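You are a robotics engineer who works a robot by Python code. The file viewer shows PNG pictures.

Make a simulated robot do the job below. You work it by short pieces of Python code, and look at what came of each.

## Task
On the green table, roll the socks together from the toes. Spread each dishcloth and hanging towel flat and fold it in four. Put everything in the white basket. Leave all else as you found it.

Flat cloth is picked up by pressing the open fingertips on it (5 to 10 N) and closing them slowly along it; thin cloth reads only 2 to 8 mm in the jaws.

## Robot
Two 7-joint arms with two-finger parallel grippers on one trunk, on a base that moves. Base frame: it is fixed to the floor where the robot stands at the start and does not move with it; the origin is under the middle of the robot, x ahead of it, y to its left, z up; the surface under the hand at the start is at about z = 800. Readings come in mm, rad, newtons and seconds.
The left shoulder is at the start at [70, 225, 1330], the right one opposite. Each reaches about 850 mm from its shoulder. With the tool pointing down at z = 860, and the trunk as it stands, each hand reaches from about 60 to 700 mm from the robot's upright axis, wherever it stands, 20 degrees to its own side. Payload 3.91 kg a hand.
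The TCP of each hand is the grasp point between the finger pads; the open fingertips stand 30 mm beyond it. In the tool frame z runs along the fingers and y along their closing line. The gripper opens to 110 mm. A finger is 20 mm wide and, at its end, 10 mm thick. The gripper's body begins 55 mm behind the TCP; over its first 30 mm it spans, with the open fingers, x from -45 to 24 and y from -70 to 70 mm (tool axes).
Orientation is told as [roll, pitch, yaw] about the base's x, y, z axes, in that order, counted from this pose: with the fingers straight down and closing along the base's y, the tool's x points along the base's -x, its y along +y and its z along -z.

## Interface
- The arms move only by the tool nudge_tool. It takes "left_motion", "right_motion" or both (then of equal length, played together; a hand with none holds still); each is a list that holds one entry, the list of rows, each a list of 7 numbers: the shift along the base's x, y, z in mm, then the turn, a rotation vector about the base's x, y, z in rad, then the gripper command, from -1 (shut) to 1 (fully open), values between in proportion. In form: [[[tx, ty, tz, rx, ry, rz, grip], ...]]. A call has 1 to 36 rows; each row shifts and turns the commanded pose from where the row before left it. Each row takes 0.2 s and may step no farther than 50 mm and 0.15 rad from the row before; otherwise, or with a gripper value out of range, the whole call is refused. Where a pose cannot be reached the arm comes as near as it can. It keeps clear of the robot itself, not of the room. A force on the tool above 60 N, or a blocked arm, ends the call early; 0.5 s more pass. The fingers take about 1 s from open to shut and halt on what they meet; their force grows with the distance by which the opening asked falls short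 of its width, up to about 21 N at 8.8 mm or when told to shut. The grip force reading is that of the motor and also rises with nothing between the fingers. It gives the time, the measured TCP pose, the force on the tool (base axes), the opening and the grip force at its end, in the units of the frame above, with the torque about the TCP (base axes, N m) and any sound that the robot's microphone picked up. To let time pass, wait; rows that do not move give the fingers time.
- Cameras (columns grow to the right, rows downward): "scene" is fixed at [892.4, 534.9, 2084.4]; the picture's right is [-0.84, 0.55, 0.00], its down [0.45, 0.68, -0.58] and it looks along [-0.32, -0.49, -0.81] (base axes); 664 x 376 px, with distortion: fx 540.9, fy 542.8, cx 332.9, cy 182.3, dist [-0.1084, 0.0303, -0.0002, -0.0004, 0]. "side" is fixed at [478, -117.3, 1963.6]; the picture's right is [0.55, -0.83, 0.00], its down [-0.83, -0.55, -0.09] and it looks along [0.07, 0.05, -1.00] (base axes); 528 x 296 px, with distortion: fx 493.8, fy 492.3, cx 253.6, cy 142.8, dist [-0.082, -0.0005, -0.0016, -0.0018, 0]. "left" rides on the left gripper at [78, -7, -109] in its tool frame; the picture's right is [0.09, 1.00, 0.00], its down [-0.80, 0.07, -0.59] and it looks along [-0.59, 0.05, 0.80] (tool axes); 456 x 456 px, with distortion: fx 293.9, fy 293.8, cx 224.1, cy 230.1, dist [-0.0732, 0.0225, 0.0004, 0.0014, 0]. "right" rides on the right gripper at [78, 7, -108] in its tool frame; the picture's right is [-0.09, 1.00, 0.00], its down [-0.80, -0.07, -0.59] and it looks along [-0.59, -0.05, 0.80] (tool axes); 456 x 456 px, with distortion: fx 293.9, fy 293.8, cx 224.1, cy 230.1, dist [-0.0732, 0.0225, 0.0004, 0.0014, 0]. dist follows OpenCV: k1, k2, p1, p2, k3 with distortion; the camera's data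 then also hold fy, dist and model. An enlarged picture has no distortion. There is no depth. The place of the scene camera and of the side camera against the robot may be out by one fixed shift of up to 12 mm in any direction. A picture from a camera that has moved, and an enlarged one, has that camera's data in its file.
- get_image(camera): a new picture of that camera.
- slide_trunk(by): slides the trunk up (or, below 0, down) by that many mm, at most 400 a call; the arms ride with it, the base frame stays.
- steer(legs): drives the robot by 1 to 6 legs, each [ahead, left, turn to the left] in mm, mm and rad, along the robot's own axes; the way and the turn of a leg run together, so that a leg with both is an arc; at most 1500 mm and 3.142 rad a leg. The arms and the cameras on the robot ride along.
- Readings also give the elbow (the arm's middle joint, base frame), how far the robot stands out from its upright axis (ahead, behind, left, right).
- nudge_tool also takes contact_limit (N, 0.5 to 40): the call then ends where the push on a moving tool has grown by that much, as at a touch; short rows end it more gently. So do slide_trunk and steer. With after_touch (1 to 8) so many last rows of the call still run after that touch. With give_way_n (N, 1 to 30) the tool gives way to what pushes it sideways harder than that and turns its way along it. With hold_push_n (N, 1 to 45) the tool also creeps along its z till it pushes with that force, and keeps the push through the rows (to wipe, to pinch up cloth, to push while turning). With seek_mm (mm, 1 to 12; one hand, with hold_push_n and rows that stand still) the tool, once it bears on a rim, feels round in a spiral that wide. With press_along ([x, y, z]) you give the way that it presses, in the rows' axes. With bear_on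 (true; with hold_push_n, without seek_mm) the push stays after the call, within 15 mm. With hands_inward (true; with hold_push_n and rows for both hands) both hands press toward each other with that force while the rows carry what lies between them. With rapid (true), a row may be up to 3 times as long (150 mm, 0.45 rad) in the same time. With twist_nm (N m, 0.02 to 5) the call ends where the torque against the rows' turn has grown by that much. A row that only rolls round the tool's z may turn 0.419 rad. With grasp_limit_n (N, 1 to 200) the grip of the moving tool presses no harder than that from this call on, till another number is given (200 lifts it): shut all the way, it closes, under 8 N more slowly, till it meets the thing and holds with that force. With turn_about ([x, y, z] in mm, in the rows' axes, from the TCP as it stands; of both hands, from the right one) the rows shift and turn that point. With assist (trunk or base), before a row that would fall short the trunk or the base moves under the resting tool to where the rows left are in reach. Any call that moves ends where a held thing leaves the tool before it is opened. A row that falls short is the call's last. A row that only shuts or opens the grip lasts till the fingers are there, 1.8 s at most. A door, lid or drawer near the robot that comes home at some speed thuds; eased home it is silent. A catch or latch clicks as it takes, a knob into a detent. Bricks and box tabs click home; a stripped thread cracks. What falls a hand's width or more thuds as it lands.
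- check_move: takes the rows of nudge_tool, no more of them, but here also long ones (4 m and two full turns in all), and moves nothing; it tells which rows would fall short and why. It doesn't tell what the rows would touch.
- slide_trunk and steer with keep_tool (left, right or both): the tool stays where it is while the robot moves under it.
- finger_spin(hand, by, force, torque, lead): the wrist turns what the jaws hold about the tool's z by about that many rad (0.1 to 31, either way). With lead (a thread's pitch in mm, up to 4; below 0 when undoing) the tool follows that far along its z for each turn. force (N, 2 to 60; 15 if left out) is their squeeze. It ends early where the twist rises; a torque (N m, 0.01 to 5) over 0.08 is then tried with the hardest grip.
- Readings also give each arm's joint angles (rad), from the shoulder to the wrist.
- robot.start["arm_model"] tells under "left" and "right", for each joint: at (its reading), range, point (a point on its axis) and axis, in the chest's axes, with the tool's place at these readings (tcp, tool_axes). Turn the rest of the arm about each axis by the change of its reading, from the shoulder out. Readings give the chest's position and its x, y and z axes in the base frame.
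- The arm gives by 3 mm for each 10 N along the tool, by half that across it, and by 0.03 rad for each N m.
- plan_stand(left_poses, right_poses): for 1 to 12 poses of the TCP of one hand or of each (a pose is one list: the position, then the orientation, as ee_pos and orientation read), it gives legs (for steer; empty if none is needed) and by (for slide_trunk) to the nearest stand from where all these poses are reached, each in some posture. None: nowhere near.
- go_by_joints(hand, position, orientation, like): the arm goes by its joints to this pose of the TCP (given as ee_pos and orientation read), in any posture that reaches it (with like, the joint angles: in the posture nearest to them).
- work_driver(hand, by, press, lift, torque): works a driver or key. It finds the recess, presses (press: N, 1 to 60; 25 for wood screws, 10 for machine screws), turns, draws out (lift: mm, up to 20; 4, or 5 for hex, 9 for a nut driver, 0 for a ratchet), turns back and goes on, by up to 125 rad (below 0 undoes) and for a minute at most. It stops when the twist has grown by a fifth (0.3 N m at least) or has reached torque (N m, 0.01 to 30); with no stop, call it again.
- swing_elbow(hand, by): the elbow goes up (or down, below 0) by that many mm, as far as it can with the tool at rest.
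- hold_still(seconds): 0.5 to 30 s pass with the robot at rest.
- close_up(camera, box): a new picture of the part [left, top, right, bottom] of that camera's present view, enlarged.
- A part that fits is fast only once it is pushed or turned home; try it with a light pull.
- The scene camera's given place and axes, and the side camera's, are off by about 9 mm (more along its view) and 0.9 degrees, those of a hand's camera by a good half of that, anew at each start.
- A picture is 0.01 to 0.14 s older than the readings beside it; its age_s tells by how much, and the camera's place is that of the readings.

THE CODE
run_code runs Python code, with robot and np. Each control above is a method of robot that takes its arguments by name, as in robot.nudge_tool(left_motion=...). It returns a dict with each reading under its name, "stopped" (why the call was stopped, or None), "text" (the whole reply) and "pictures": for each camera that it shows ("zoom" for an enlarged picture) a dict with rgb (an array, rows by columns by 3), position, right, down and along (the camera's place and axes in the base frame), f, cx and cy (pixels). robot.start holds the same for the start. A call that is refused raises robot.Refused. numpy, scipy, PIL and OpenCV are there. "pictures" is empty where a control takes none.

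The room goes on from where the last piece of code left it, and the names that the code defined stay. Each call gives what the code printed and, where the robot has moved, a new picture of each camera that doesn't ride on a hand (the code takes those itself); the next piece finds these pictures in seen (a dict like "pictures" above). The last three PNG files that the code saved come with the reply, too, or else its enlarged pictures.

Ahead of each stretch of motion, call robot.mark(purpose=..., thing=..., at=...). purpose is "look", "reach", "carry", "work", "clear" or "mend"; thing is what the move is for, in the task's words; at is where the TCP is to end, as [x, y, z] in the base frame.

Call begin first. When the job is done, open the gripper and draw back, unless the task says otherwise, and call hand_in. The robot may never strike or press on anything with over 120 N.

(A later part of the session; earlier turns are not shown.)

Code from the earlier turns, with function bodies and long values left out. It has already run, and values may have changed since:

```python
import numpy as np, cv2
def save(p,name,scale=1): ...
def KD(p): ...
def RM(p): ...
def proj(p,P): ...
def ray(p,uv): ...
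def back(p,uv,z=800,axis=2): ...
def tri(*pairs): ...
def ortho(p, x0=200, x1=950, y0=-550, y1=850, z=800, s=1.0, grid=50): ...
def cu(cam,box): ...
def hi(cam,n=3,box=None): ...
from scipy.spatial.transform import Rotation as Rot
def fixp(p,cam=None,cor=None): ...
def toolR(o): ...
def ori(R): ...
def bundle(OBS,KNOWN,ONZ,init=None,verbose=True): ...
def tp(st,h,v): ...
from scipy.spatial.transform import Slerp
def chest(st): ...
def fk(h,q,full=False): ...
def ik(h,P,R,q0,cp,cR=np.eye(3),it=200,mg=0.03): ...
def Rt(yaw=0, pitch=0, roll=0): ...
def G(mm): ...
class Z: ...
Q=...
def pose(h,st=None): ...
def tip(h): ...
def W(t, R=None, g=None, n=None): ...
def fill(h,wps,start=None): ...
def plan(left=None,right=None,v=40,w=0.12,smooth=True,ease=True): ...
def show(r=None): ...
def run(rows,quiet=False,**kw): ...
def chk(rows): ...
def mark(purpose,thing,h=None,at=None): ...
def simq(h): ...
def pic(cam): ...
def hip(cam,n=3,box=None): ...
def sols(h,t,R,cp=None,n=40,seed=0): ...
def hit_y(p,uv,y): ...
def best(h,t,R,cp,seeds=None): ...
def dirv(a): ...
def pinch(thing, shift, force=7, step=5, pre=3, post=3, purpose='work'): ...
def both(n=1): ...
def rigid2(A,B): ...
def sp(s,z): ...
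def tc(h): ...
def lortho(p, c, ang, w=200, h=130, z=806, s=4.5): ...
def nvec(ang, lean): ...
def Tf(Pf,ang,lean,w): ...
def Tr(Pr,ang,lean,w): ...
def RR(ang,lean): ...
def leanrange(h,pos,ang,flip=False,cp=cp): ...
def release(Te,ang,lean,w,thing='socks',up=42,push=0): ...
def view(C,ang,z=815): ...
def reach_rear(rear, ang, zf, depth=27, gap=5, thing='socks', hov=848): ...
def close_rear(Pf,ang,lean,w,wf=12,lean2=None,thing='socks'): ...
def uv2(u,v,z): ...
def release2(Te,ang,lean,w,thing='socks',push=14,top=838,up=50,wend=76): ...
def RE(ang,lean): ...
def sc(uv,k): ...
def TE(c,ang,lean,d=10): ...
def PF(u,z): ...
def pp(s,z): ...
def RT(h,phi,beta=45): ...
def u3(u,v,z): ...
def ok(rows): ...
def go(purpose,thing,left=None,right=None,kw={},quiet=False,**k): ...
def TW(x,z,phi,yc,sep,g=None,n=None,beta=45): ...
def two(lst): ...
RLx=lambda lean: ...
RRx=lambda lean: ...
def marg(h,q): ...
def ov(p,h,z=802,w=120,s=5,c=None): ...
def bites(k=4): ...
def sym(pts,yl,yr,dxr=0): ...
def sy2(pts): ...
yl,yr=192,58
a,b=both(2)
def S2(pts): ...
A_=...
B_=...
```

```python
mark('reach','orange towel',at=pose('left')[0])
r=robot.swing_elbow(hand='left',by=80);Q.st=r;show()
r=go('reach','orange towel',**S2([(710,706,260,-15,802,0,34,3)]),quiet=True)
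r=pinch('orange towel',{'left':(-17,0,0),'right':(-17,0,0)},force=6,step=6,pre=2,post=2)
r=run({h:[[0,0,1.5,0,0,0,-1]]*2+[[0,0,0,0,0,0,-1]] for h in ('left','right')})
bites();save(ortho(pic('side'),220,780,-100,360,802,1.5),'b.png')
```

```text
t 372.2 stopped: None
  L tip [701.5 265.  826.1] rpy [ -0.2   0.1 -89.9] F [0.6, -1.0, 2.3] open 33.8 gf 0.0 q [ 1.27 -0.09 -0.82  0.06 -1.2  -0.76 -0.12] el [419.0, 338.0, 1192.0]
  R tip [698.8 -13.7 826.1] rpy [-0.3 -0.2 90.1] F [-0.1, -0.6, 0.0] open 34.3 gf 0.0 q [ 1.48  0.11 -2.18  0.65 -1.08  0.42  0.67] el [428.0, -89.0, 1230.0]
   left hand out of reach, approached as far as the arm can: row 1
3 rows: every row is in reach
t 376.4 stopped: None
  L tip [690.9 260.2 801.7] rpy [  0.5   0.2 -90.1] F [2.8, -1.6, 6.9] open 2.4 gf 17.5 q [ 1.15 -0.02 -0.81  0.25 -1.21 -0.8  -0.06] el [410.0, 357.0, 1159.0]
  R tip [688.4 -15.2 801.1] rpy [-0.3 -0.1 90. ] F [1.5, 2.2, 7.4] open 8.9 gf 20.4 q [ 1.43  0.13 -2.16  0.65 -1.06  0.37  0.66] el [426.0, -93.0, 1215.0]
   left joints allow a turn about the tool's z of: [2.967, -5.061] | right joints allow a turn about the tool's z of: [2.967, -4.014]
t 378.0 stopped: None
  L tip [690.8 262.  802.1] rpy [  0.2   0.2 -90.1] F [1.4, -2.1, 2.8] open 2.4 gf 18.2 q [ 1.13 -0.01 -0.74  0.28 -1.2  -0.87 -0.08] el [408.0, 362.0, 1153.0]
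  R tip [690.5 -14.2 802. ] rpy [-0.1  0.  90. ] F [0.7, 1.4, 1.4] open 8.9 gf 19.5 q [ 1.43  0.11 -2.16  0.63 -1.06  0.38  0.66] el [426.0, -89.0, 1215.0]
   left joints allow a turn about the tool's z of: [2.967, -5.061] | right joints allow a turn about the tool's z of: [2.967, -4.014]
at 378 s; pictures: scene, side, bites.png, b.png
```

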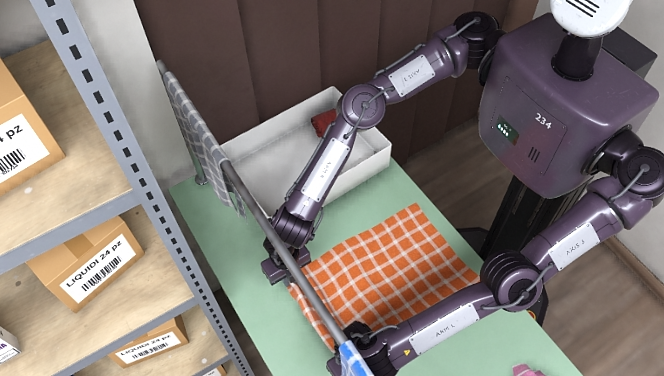

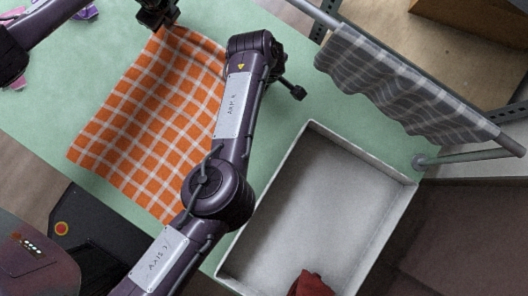

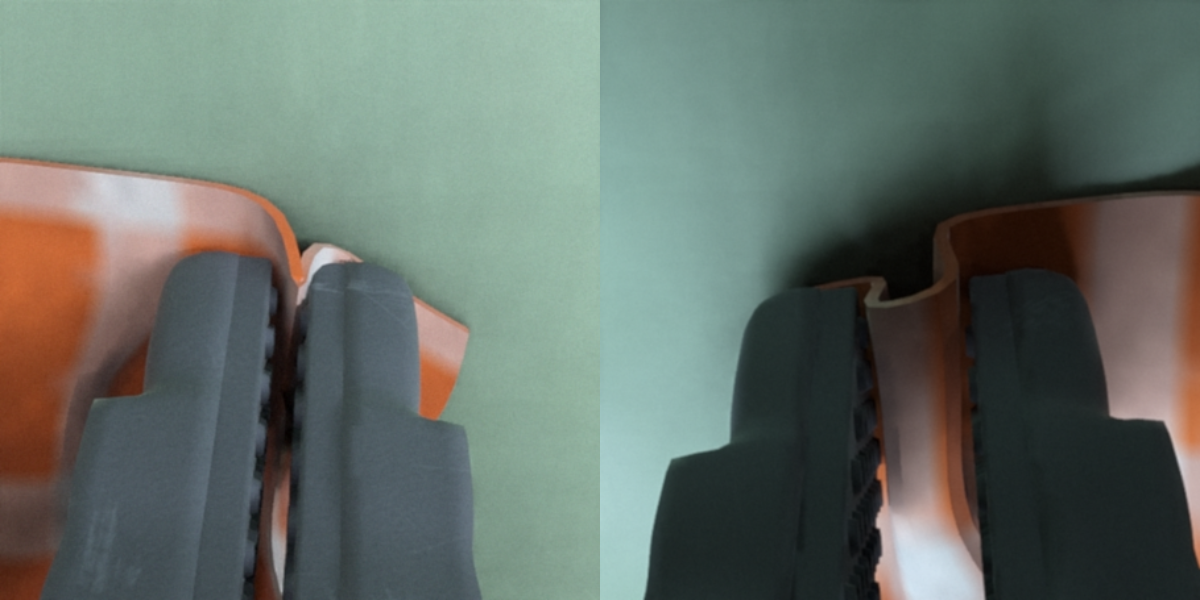

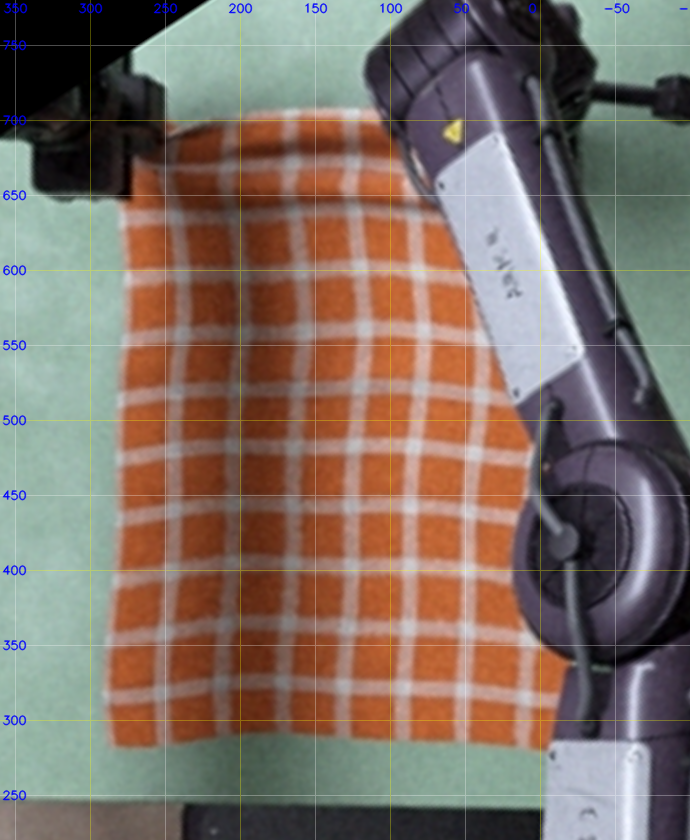

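```python
X=[(655,655,262,-14,860,0,0,3),(520,520,268,-12,950,0,0,None),(390,390,272,-10,900,5,0,None),(318,316,274,-9,830,10,0,3)]
r=go('work','orange towel',**S2(X),v=35)
a,b=both(2)
save(ortho(hip('scene',3,[330,180,520,345]),220,540,-80,340,804,2.2),'b.png')
```

```text
16 rows: every row is in reach
t 382.3 stopped: None
  L tip [315.2 273.5 831.7] rpy [ 10.1  -0.5 -89.8] F [1.2, -3.4, 2.2] open 2.4 gf 17.1 q [ 1.47  0.52 -2.18  2.36 -1.16 -0.69  1.77] el [397.0, 513.0, 1230.0]
  R tip [312.6  -9.3 830.1] rpy [-9.6 -0.1 89.7] F [1.6, 2.2, 0.8] open 8.9 gf 19.8 q [ 1.44  0.78 -2.19  2.4  -1.1  -0.75  1.52] el [352.0, -270.0, 1227.0]
   left joints allow a turn about the tool's z of: [4.887, -1.396] | right joints allow a turn about the tool's z of: [1.571, -4.712]
at 382 s; pictures: scene, side, hands.png, b.png
```

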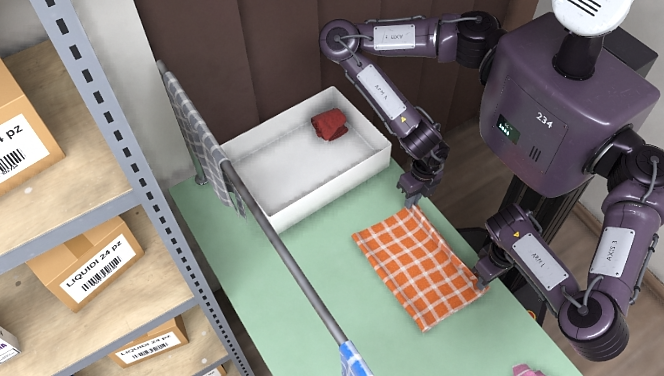

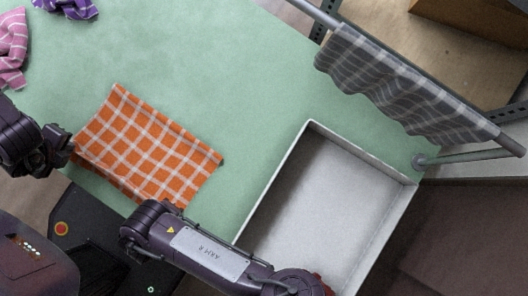

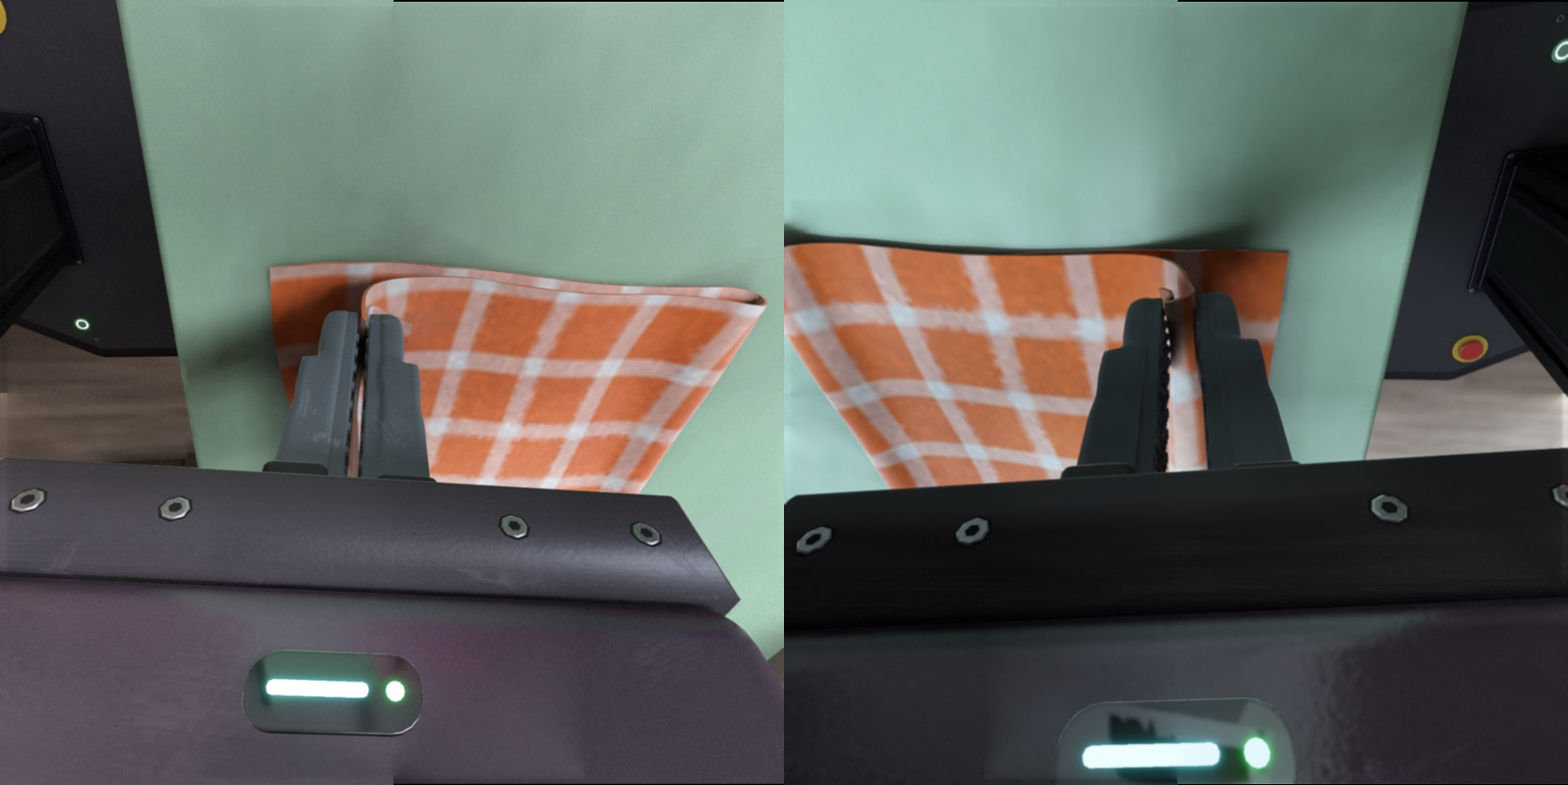

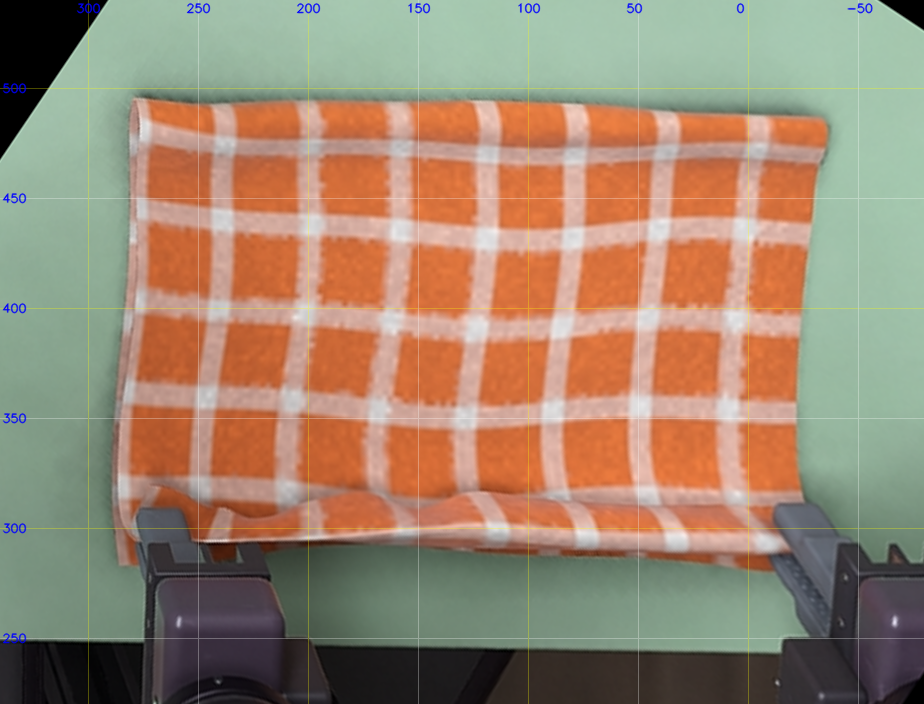

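```python
X=[(312,310,274,-9,822,10,0,2),(306,304,274,-9,824,10,36,3),(310,308,276,-11,862,6,36,3)]
r=go('clear','orange towel',**S2(X),v=35)
a,b=both(2)
save(ortho(hip('scene',3,[330,180,520,345]),220,540,-80,340,804,2.2),'b.png')
```

```text
9 rows: every row is in reach
t 385.4 stopped: None
  L tip [312.5 275.7 860.7] rpy [  5.9   0.1 -90.2] F [0.6, 0.3, 0.6] open 36.2 gf 0.1 q [ 1.54  0.56 -2.1   2.41 -1.23 -0.52  1.79] el [394.0, 523.0, 1251.0]
  R tip [311.2 -11.1 861. ] rpy [-6.   0.  90.1] F [2.1, -1.4, -0.9] open 36.2 gf 0.2 q [ 1.49  0.82 -2.08  2.47 -1.24 -0.58  1.58] el [346.0, -279.0, 1240.0]
   left joints allow a turn about the tool's z of: [4.887, -1.222] | right joints allow a turn about the tool's z of: [1.396, -4.712]
at 385 s; pictures: scene, side, hands.png, b.png
```

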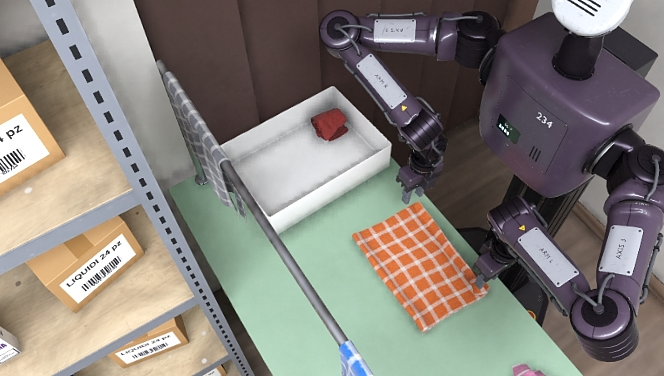

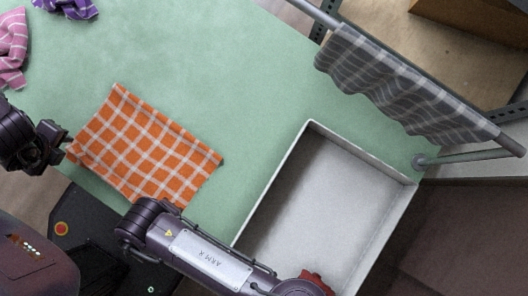

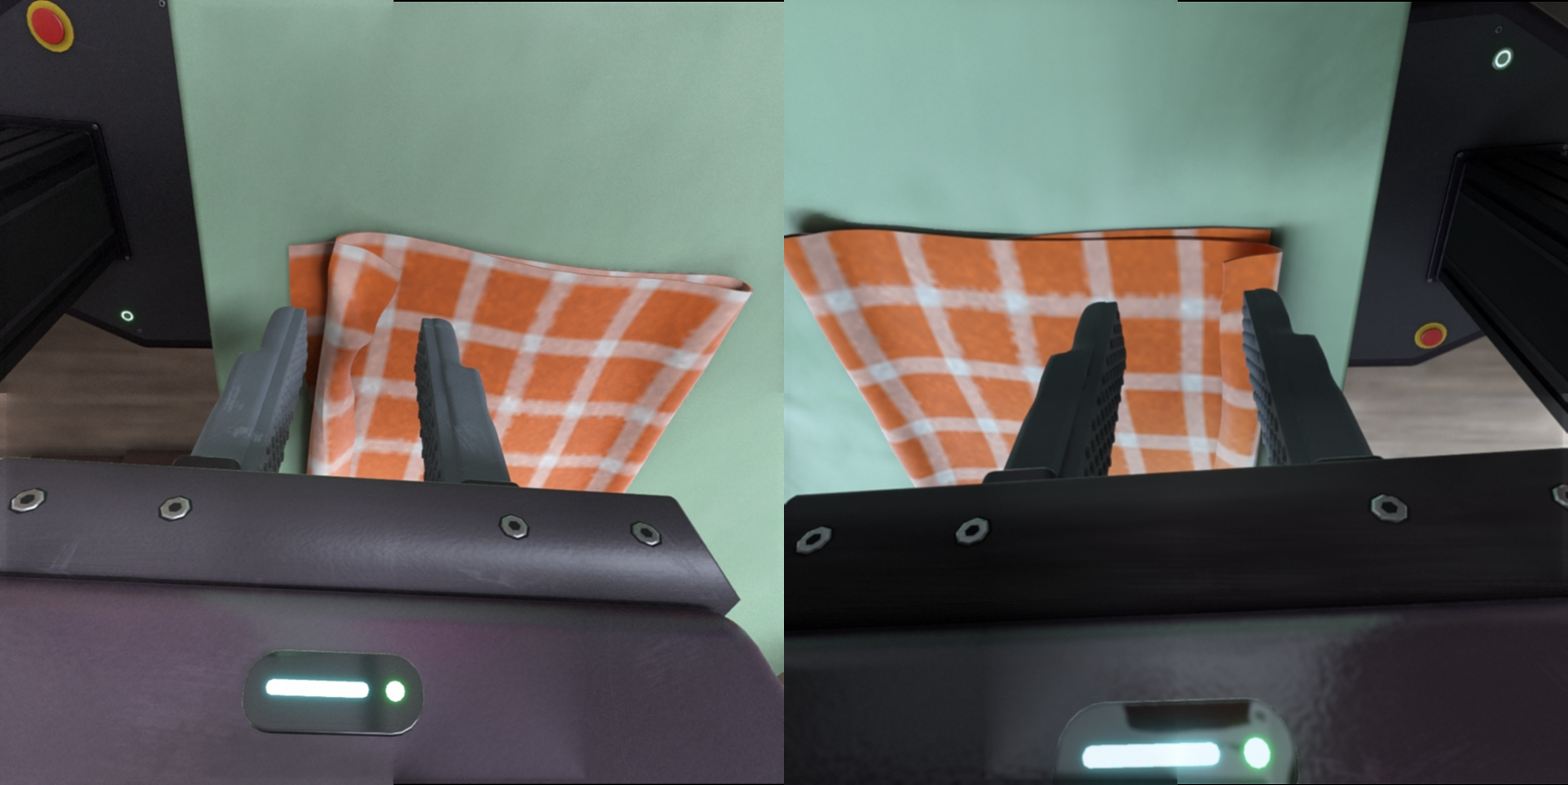

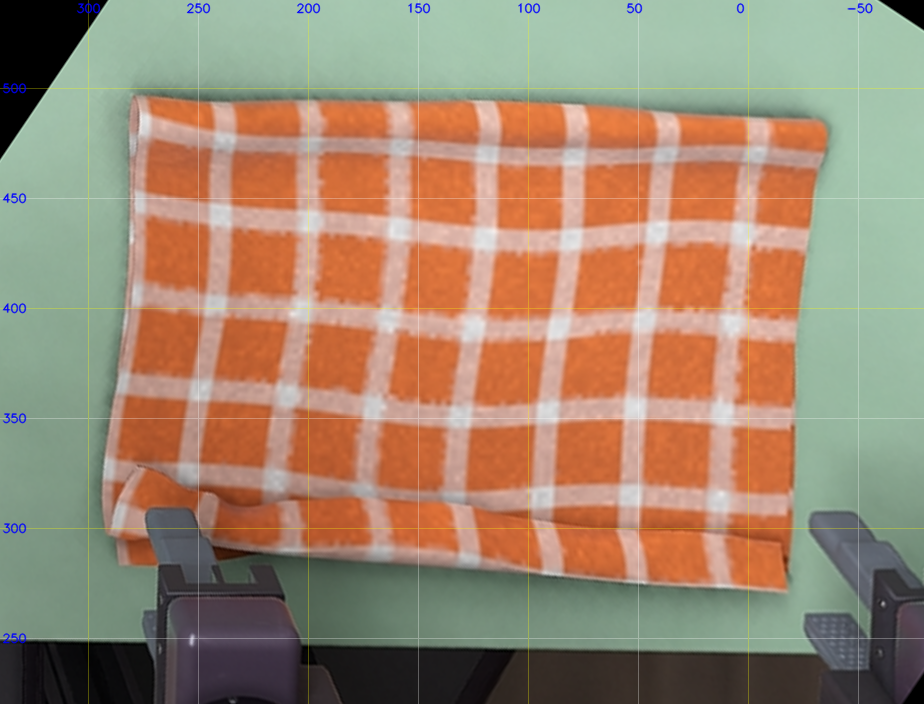

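```python
import itertools
def RY(yaw,lean): # closing along y; lean>0: wrist toward +y
    return Rot.from_euler('x',-lean,degrees=True).as_matrix()@Rt(yaw,0,0)
def midR(R0,R1,f=.5): return Slerp([0,1],Rot.from_matrix(np.array([R0,R1])))([f]).as_matrix()[0]
for near,(y0,y1) in itertools.product(('right','left'),((262,0),(-3,262))):
  for yn in (180,0):
    far='left' if near=='right' else 'right';wp={}
    for h,x,yw in ((near,302,yn),(far,472,180)):
        sg=np.sign(y1-y0);t0=tip(h);R0=pose(h)[1]
        wp[h]=[W(((t0[0]+x)/2+(40 if h==far else 0),(t0[1]+y0)/2,880),midR(R0,RY(yw,0)),30),W((x,y0,830),RY(yw,0),30),W((x,y0,804),RY(yw,0),30),W((x,y0+sg*40,860),RY(yw,0)),W((x,130,915),RY(yw,0)),W((x,y1-sg*50,875),RY(yw,0)),W((x,y1,820),RY(yw,0))]
    print('near',near,'yaw',yn,'from',y0);r=robot.check_move(**{h+'_motion':[x] for h,x in plan(wp['left'],wp['right'],v=49,w=.147).items()});print('   ',r['text'][:500])
```

```text
near right yaw 180 from 262
    every row is in reach
near right yaw 0 from 262
    right hand would fall short: row 9, 10, 11, 12, 14, 15 (row 9: joint 5, 7 at its end (1 is at the shoulder); short by 31.0 mm and 0.14 rad; another posture of the arm reaches the last pose; with assist the robot looks for a place from which the rows are in reach)
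near right yaw 180 from -3
    left hand would fall short: row 14 (row 14: the arm would meet the robot's body; short by 9.0 mm and 0.017 rad; another posture of the arm reaches the last pose; with assist the robot looks for a place from which the rows are in reach)
near right yaw 0 from -3
    left hand would fall short: row 14 (row 14: the arm would meet the robot's body; short by 11.0 mm and 0.017 rad; another posture of the arm reaches the last pose; with assist the robot looks for a place from which the rows are in reach)
right hand would fall short: row 15, 16, 17, 18, 19, 20 (row 15: joint 5, 7 at its end (1 is at the shoulder); short by 10.0 mm and 0.0 rad; the last pose is in reach with the trunk moved by -400.0 mm; with assist the robot looks for a place from which the rows a
near left yaw 180 from 262
    every row is in reach
near left yaw 0 from 262
    left hand would fall short: row 11, 12, 14, 15, 16, 17, 18 (row 11: joint 5, 7 at its end (1 is at the shoulder); short by 11.0 mm and 0.122 rad; the last pose is in reach with the trunk moved by -400.0 mm; with assist the robot looks for a place from which the rows are in reach)
near left yaw 180 from -3
    left hand would fall short: row 12 (row 12: the arm would meet the robot's body; short by 6.0 mm and 0.035 rad; another posture of the arm reaches the last pose; with assist the robot looks for a place from which the rows are in reach)
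near left yaw 0 from -3
    left hand would fall short: row 9, 10, 11, 12, 13, 15, 16, 17 (row 9: joint 5, 7 at its end (1 is at the shoulder); short by 9.0 mm and 0.052 rad; another posture of the arm reaches the last pose; with assist the robot looks for a place from which the rows are in reach)
at 385 s; pictures: scene, side
```

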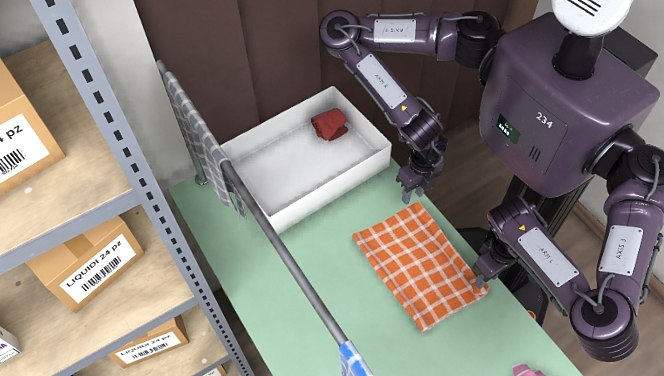

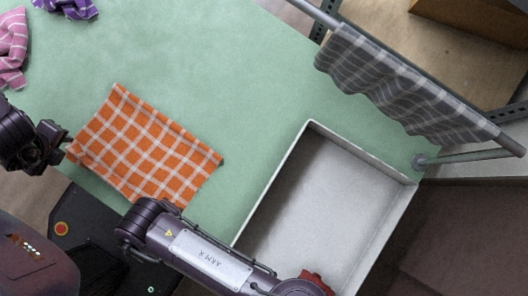

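```python
L=[W((313,278,828),RLx(0),46,n=2),W((313,278,807),RLx(0),46,n=2),W((291,278,807),RLx(0),0,n=6),W(None,n=2),W((283,277,818),RLx(0),0,n=2),W((272,276,816),RLx(0),0,n=2),W((266,276,818),RLx(0),30,n=3),W((272,274,850),RLx(0),34,n=2)]
r=go('mend','orange towel',left=L,smooth=False,ease=False)
a=hip('left',2);save(a,'a.png')
save(ortho(hip('scene',3,[330,180,520,345]),220,540,-80,340,804,2.2),'b.png')
```

```text
21 rows: every row is in reach
t 390.0 stopped: None
  L tip [272.2 274.1 849.5] rpy [  0.2  -0.1 -90.1] F [0.7, -1.2, 1.1] open 32.1 gf 0.0 q [ 1.49  0.54 -2.12  2.42 -1.21 -0.49  1.81] el [395.0, 518.0, 1236.0]
  R tip [311.  -11.1 861.1] rpy [-6.   0.  90.1] F [0.3, -0.4, 1.8] open 36.2 gf 0.1 q [ 1.49  0.82 -2.08  2.47 -1.24 -0.58  1.58] el [346.0, -279.0, 1240.0]
   left joints allow a turn about the tool's z of: [4.887, -1.222]
at 390 s; pictures: scene, side, a.png, b.png
```

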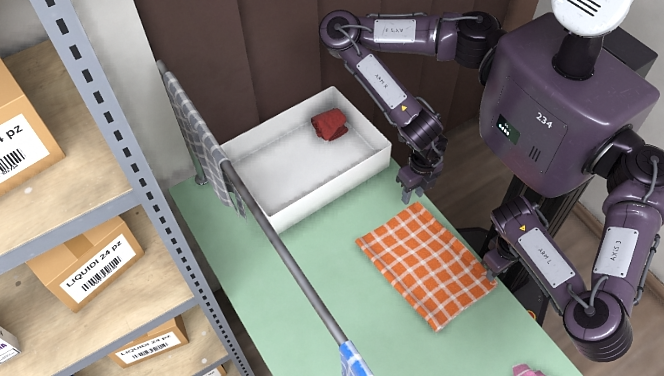

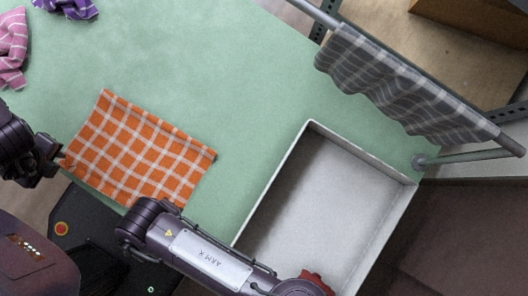

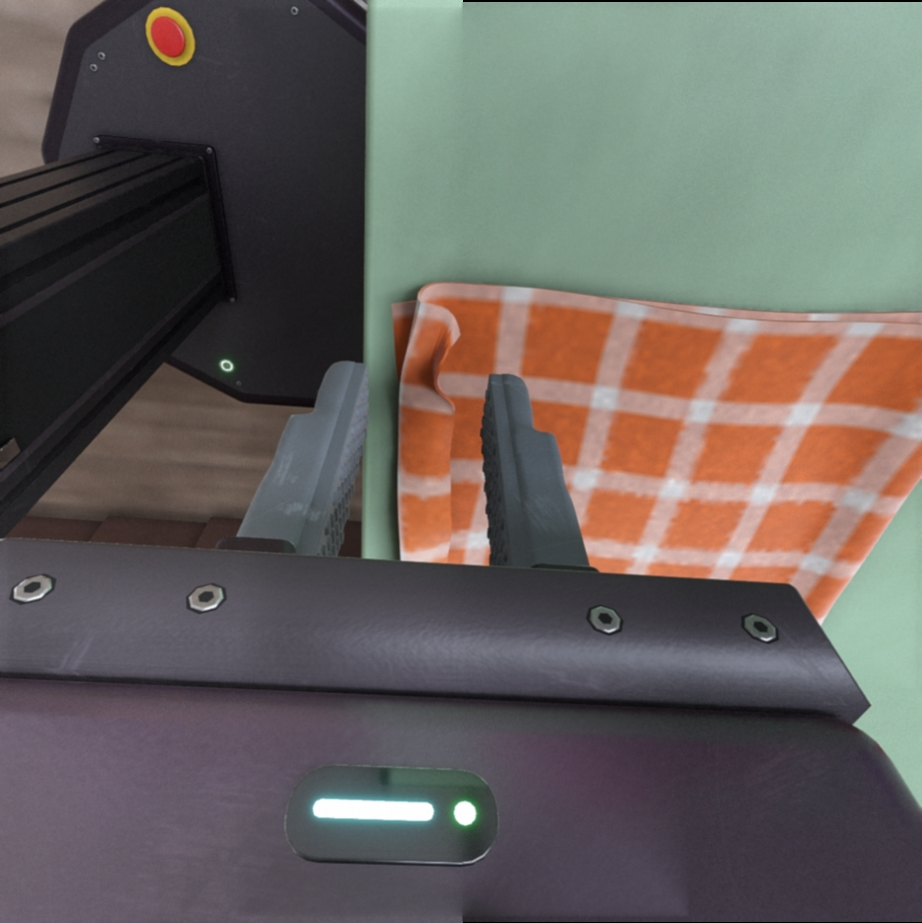

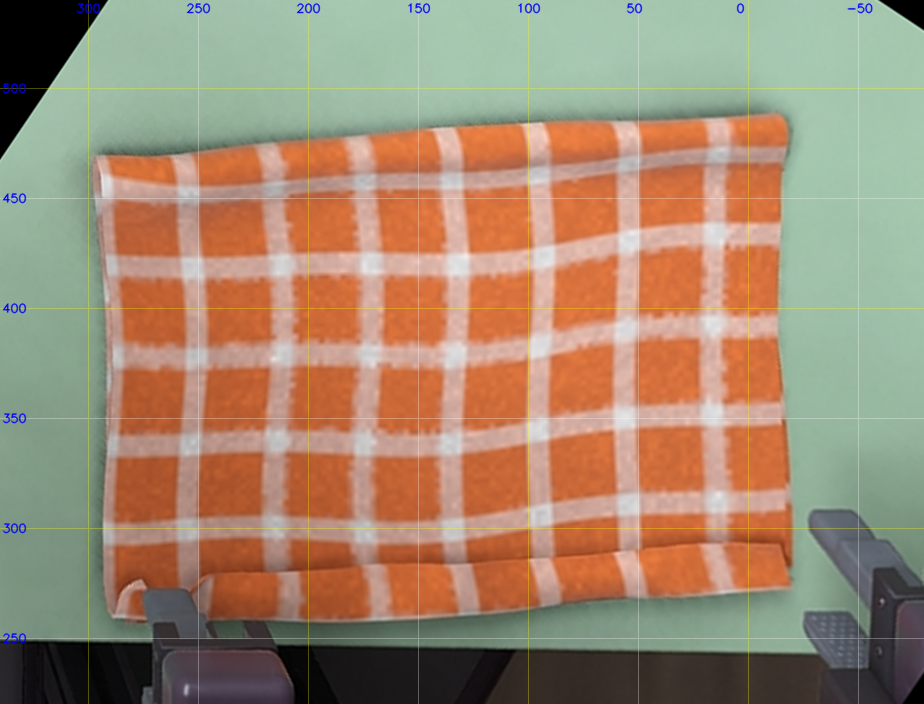

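```python
L=[W((276,268,862),Rt(225),32),W((280,264,832),RY(180,0),32,n=4)]
Rr=[W((440,110,885),Rt(135),32),W((455,269,832),RY(180,0),32,n=4)]
r=go('reach','orange towel',left=L,right=Rr)
a,b=both(2)
save(np.hstack([ov(a,'left',804),ov(b,'right',804)]),'a.png')
```

```text
15 rows: every row is in reach
t 394.1 stopped: None
  L tip [280.3 264.5 832.7] rpy [  -0.2    0.3 -179.9] F [2.1, -0.1, 1.9] open 32.1 gf 0.1 q [ 1.57  0.42 -2.23  2.36 -1.08 -0.46  0.26] el [412.0, 485.0, 1252.0]
  R tip [454.5 269.4 831.5] rpy [-2.000e-01  1.000e-01 -1.799e+02] F [0.6, 1.2, 0.7] open 33.2 gf 0.0 q [ 1.55 -0.22 -2.03  1.35 -1.11  0.07  0.02] el [420.0, 10.0, 1251.0]
   left joints allow a turn about the tool's z of: [3.316, -2.793] | right joints allow a turn about the tool's z of: [3.142, -1.571]
at 394 s; pictures: scene, side, hands.png, a.png
```

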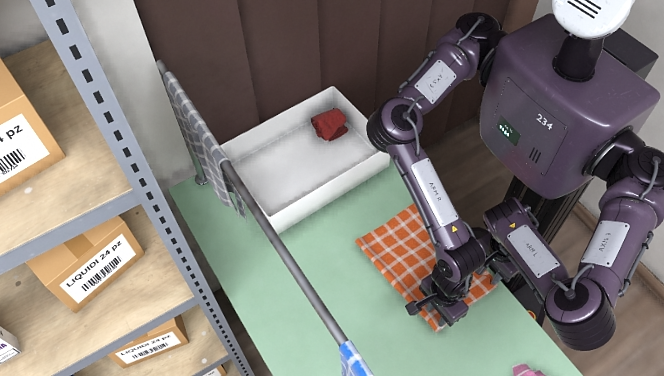

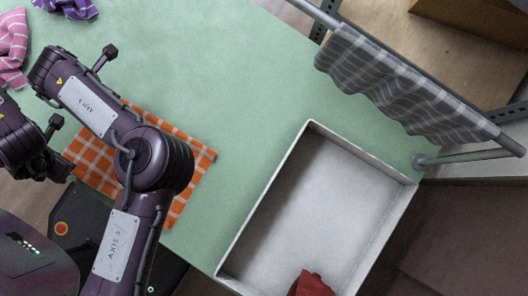

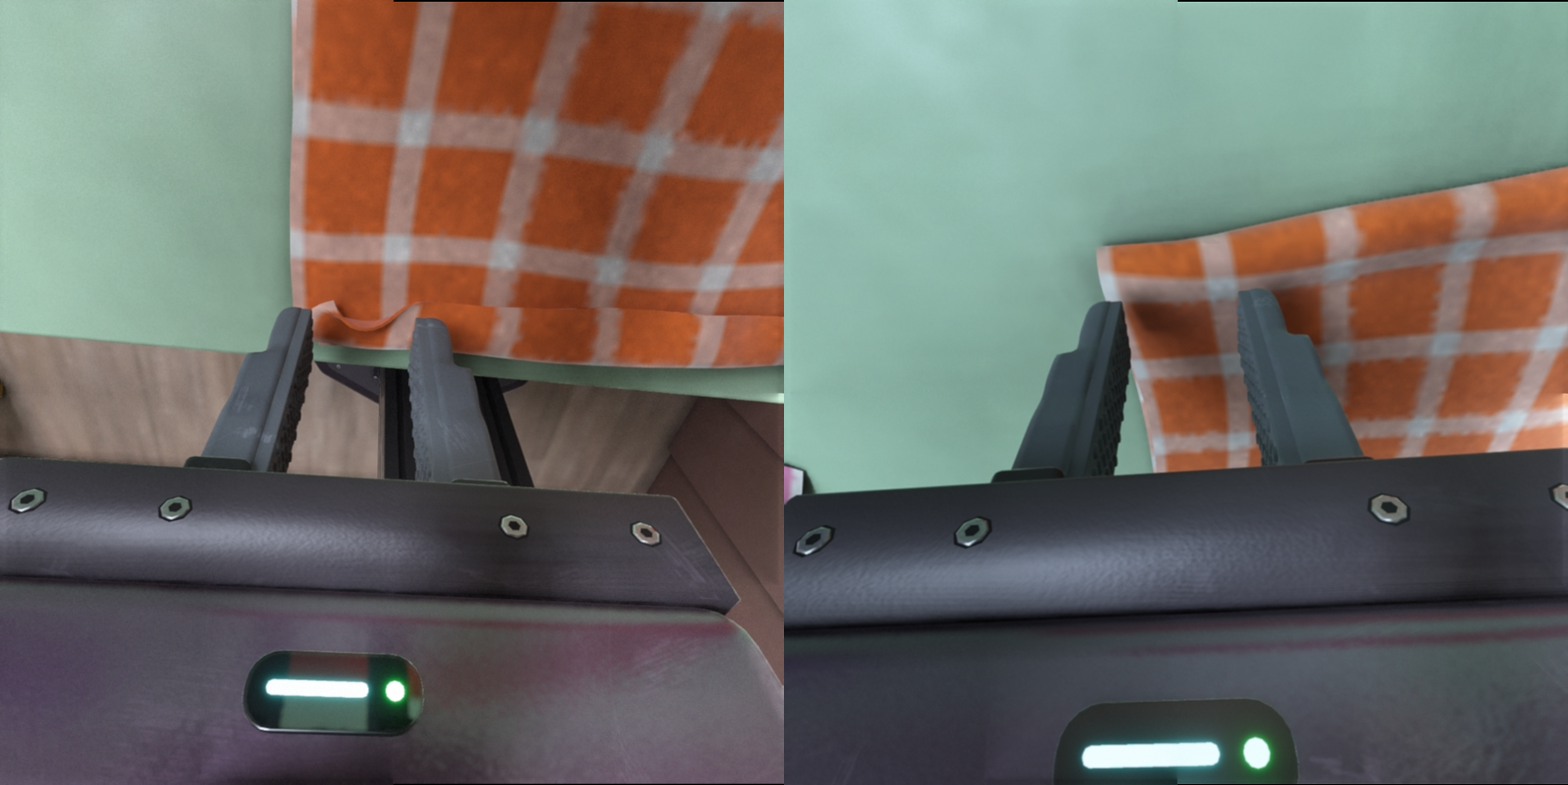

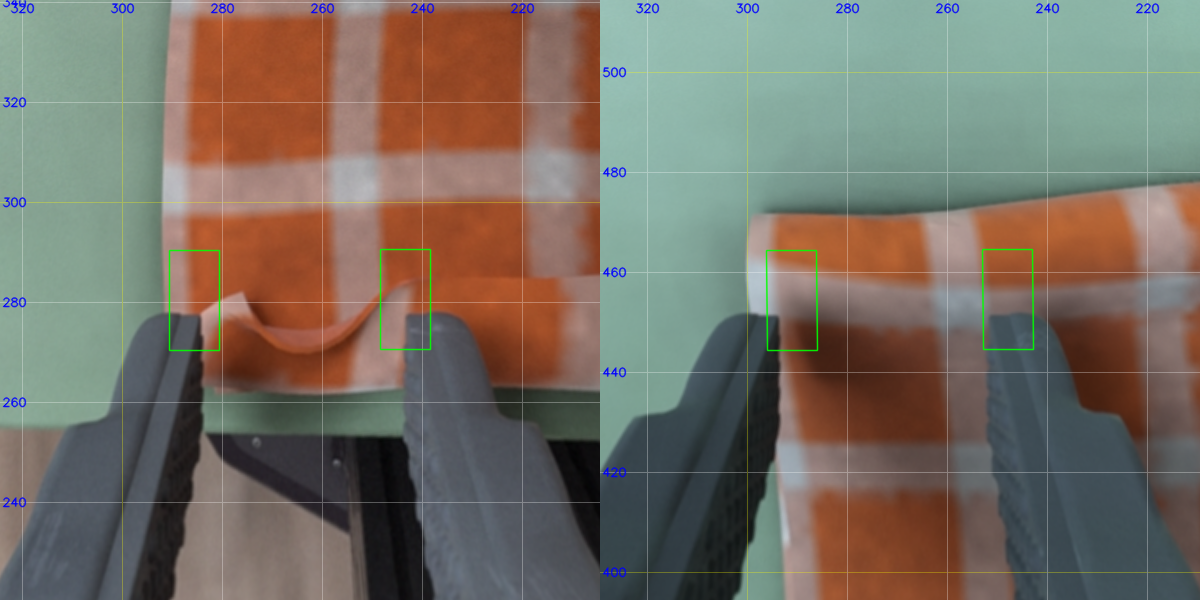

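```python
def pin(thing,shift,force=6,step=6,ease=3):
    r=pinch(thing,shift,force=force,step=step,pre=2,post=2) if False else None
    op={h:(Q.g[h]+1)*55 for h in shift};n=int(np.ceil(min(op.values())/step-0.2));rows={}
    for h,s in shift.items():
        s=np.array(s,float)/n
        rows[h]=[[0,0,0,0,0,0,Q.g[h]]]*2+[[s[0],s[1],0,0,0,0,G(op[h]*(1-(i+1)/n))] for i in range(n)]+[[0,0,0,0,0,0,-1]]*2
    h=next(iter(shift));mark('work',thing,at=pose(h)[0]+np.array(shift[h],float))
    r=run(rows,quiet=True,hold_push_n=force)
    print('pinch',[(h,tip(h).round(1),r[h+'_opening'],r[h+'_grasp_force'],r[h+'_ft_force']) for h in shift],r['stopped'])
    if any(r[h+'_grasp_force']<14 for h in shift):
        r=run({h:[[0,0,1.5,0,0,0,-1]]*2+[[0,0,0,0,0,0,-1]] for h in shift})
    return r
r=go('reach','orange towel',left=[W((294,264,804),RY(180,0),32,n=3)],right=[W((459,270,804),RY(180,0),32,n=3)],quiet=True)
r=pin('orange towel',{'left':(0,-16,0),'right':(0,-16,0)})
a,b=both(2);bites()
```

```text
3 rows: every row is in reach
pinch [('left', array([294.6, 246.9, 803.1]), 4.1, 20.9, [2.2, 1.8, 5.5]), ('right', array([457.7, 254.4, 802.4]), 2.7, 21.4, [-1.6, -0.4, 5.8])] None
at 399 s; pictures: scene, side, hands.png, bites.png
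```

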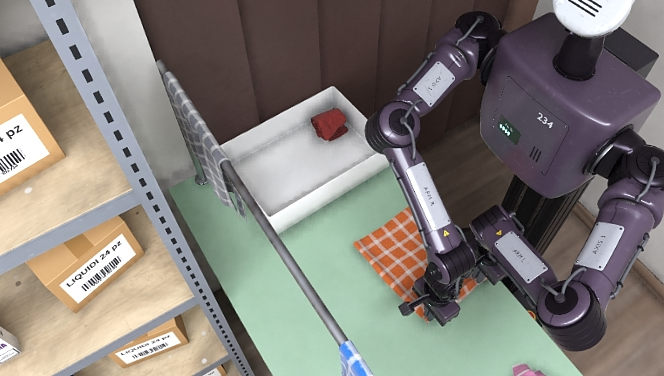

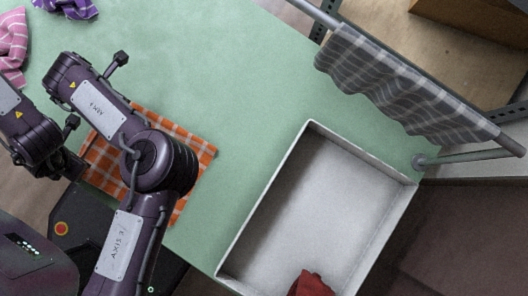

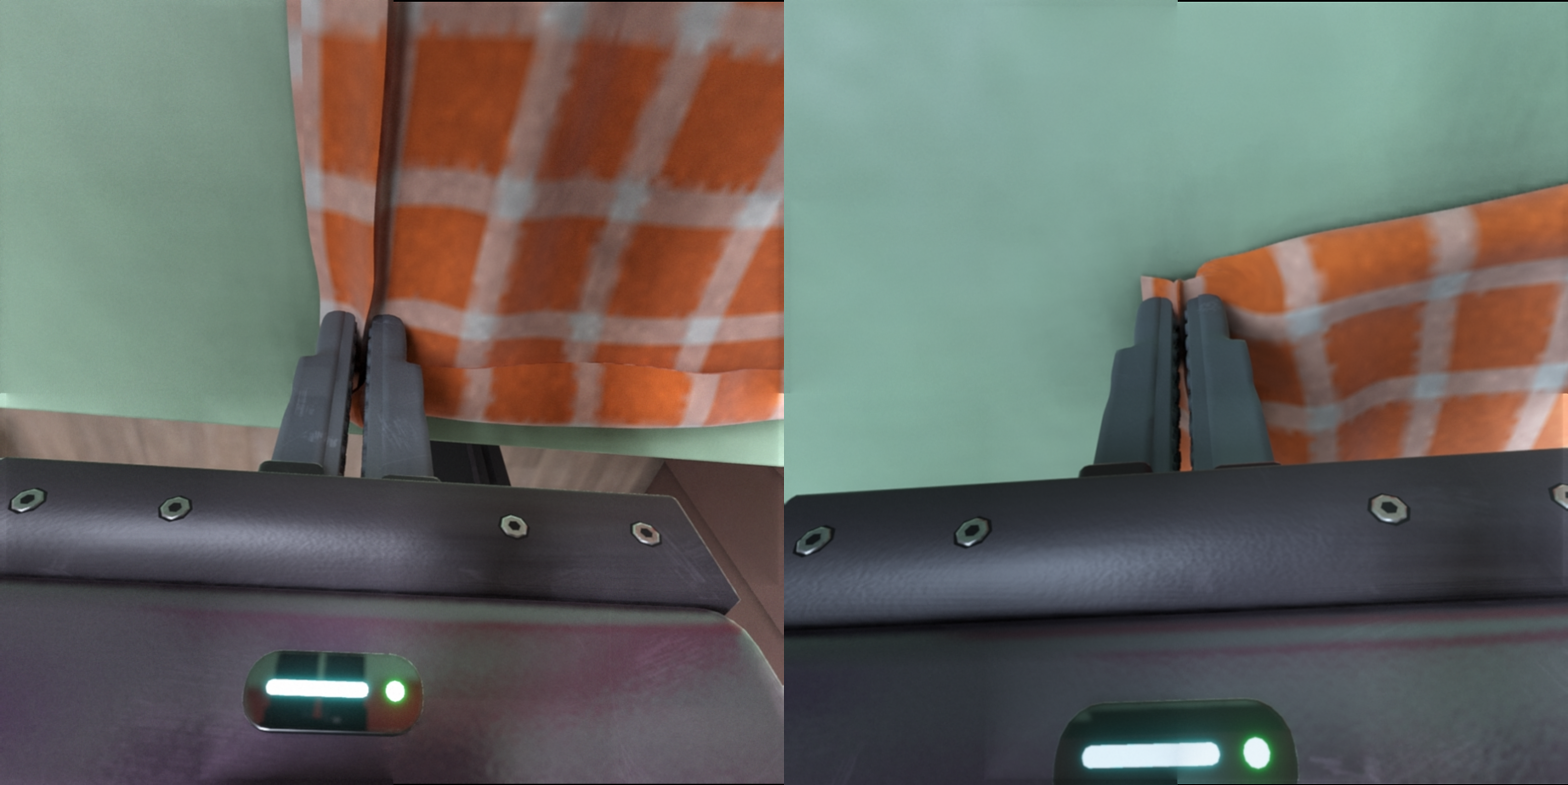

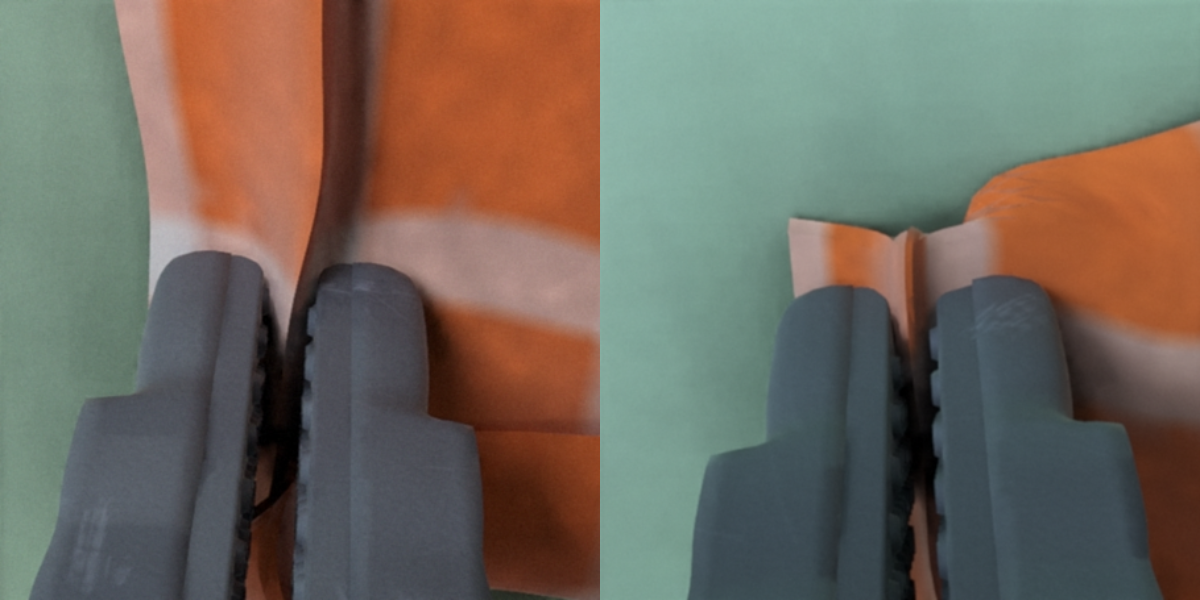

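```python
def S3(pts,hn='left',hf='right'):
    return {hn:[W((xn,yn,z),RY(180,ln),g,n) for xn,xf,yn,yf,z,ln,g,n in pts],hf:[W((xf,yf,z),RY(180,ln),g,n) for xn,xf,yn,yf,z,ln,g,n in pts]}
X=[(295,459,228,234,850,0,0,3),(302,467,135,138,905,0,0,4),(309,474,45,46,872,0,0,3),(311,476,2,3,835,0,0,3)]
r=go('work','orange towel',**S3(X),v=30)
a,b=both(2)
save(ortho(hip('scene',3,[330,180,520,345]),220,540,-80,340,806,2.2),'b.png')
```

```text
15 rows: every row is in reach
t 403.1 stopped: None
  L tip [ 3.111e+02 -2.000e-01  8.351e+02] rpy [-1.000e-01  1.000e-01 -1.798e+02] F [3.7, -0.7, 1.5] open 3.8 gf 20.7 q [ 1.42 -0.36 -1.94  1.56 -1.26 -0.14  0.35] el [401.0, 255.0, 1221.0]
  R tip [476.4   0.9 833.2] rpy [ 1.000e-01 -1.000e-01  1.797e+02] F [-3.8, 0.7, 1.9] open 2.7 gf 21.1 q [ 1.66  0.59 -2.17  1.86 -1.02 -0.08 -0.34] el [389.0, -225.0, 1280.0]
   left joints allow a turn about the tool's z of: [0.0, -2.793] | right joints allow a turn about the tool's z of: [3.491, -2.793]
at 403 s; pictures: scene, side, hands.png, b.png
```

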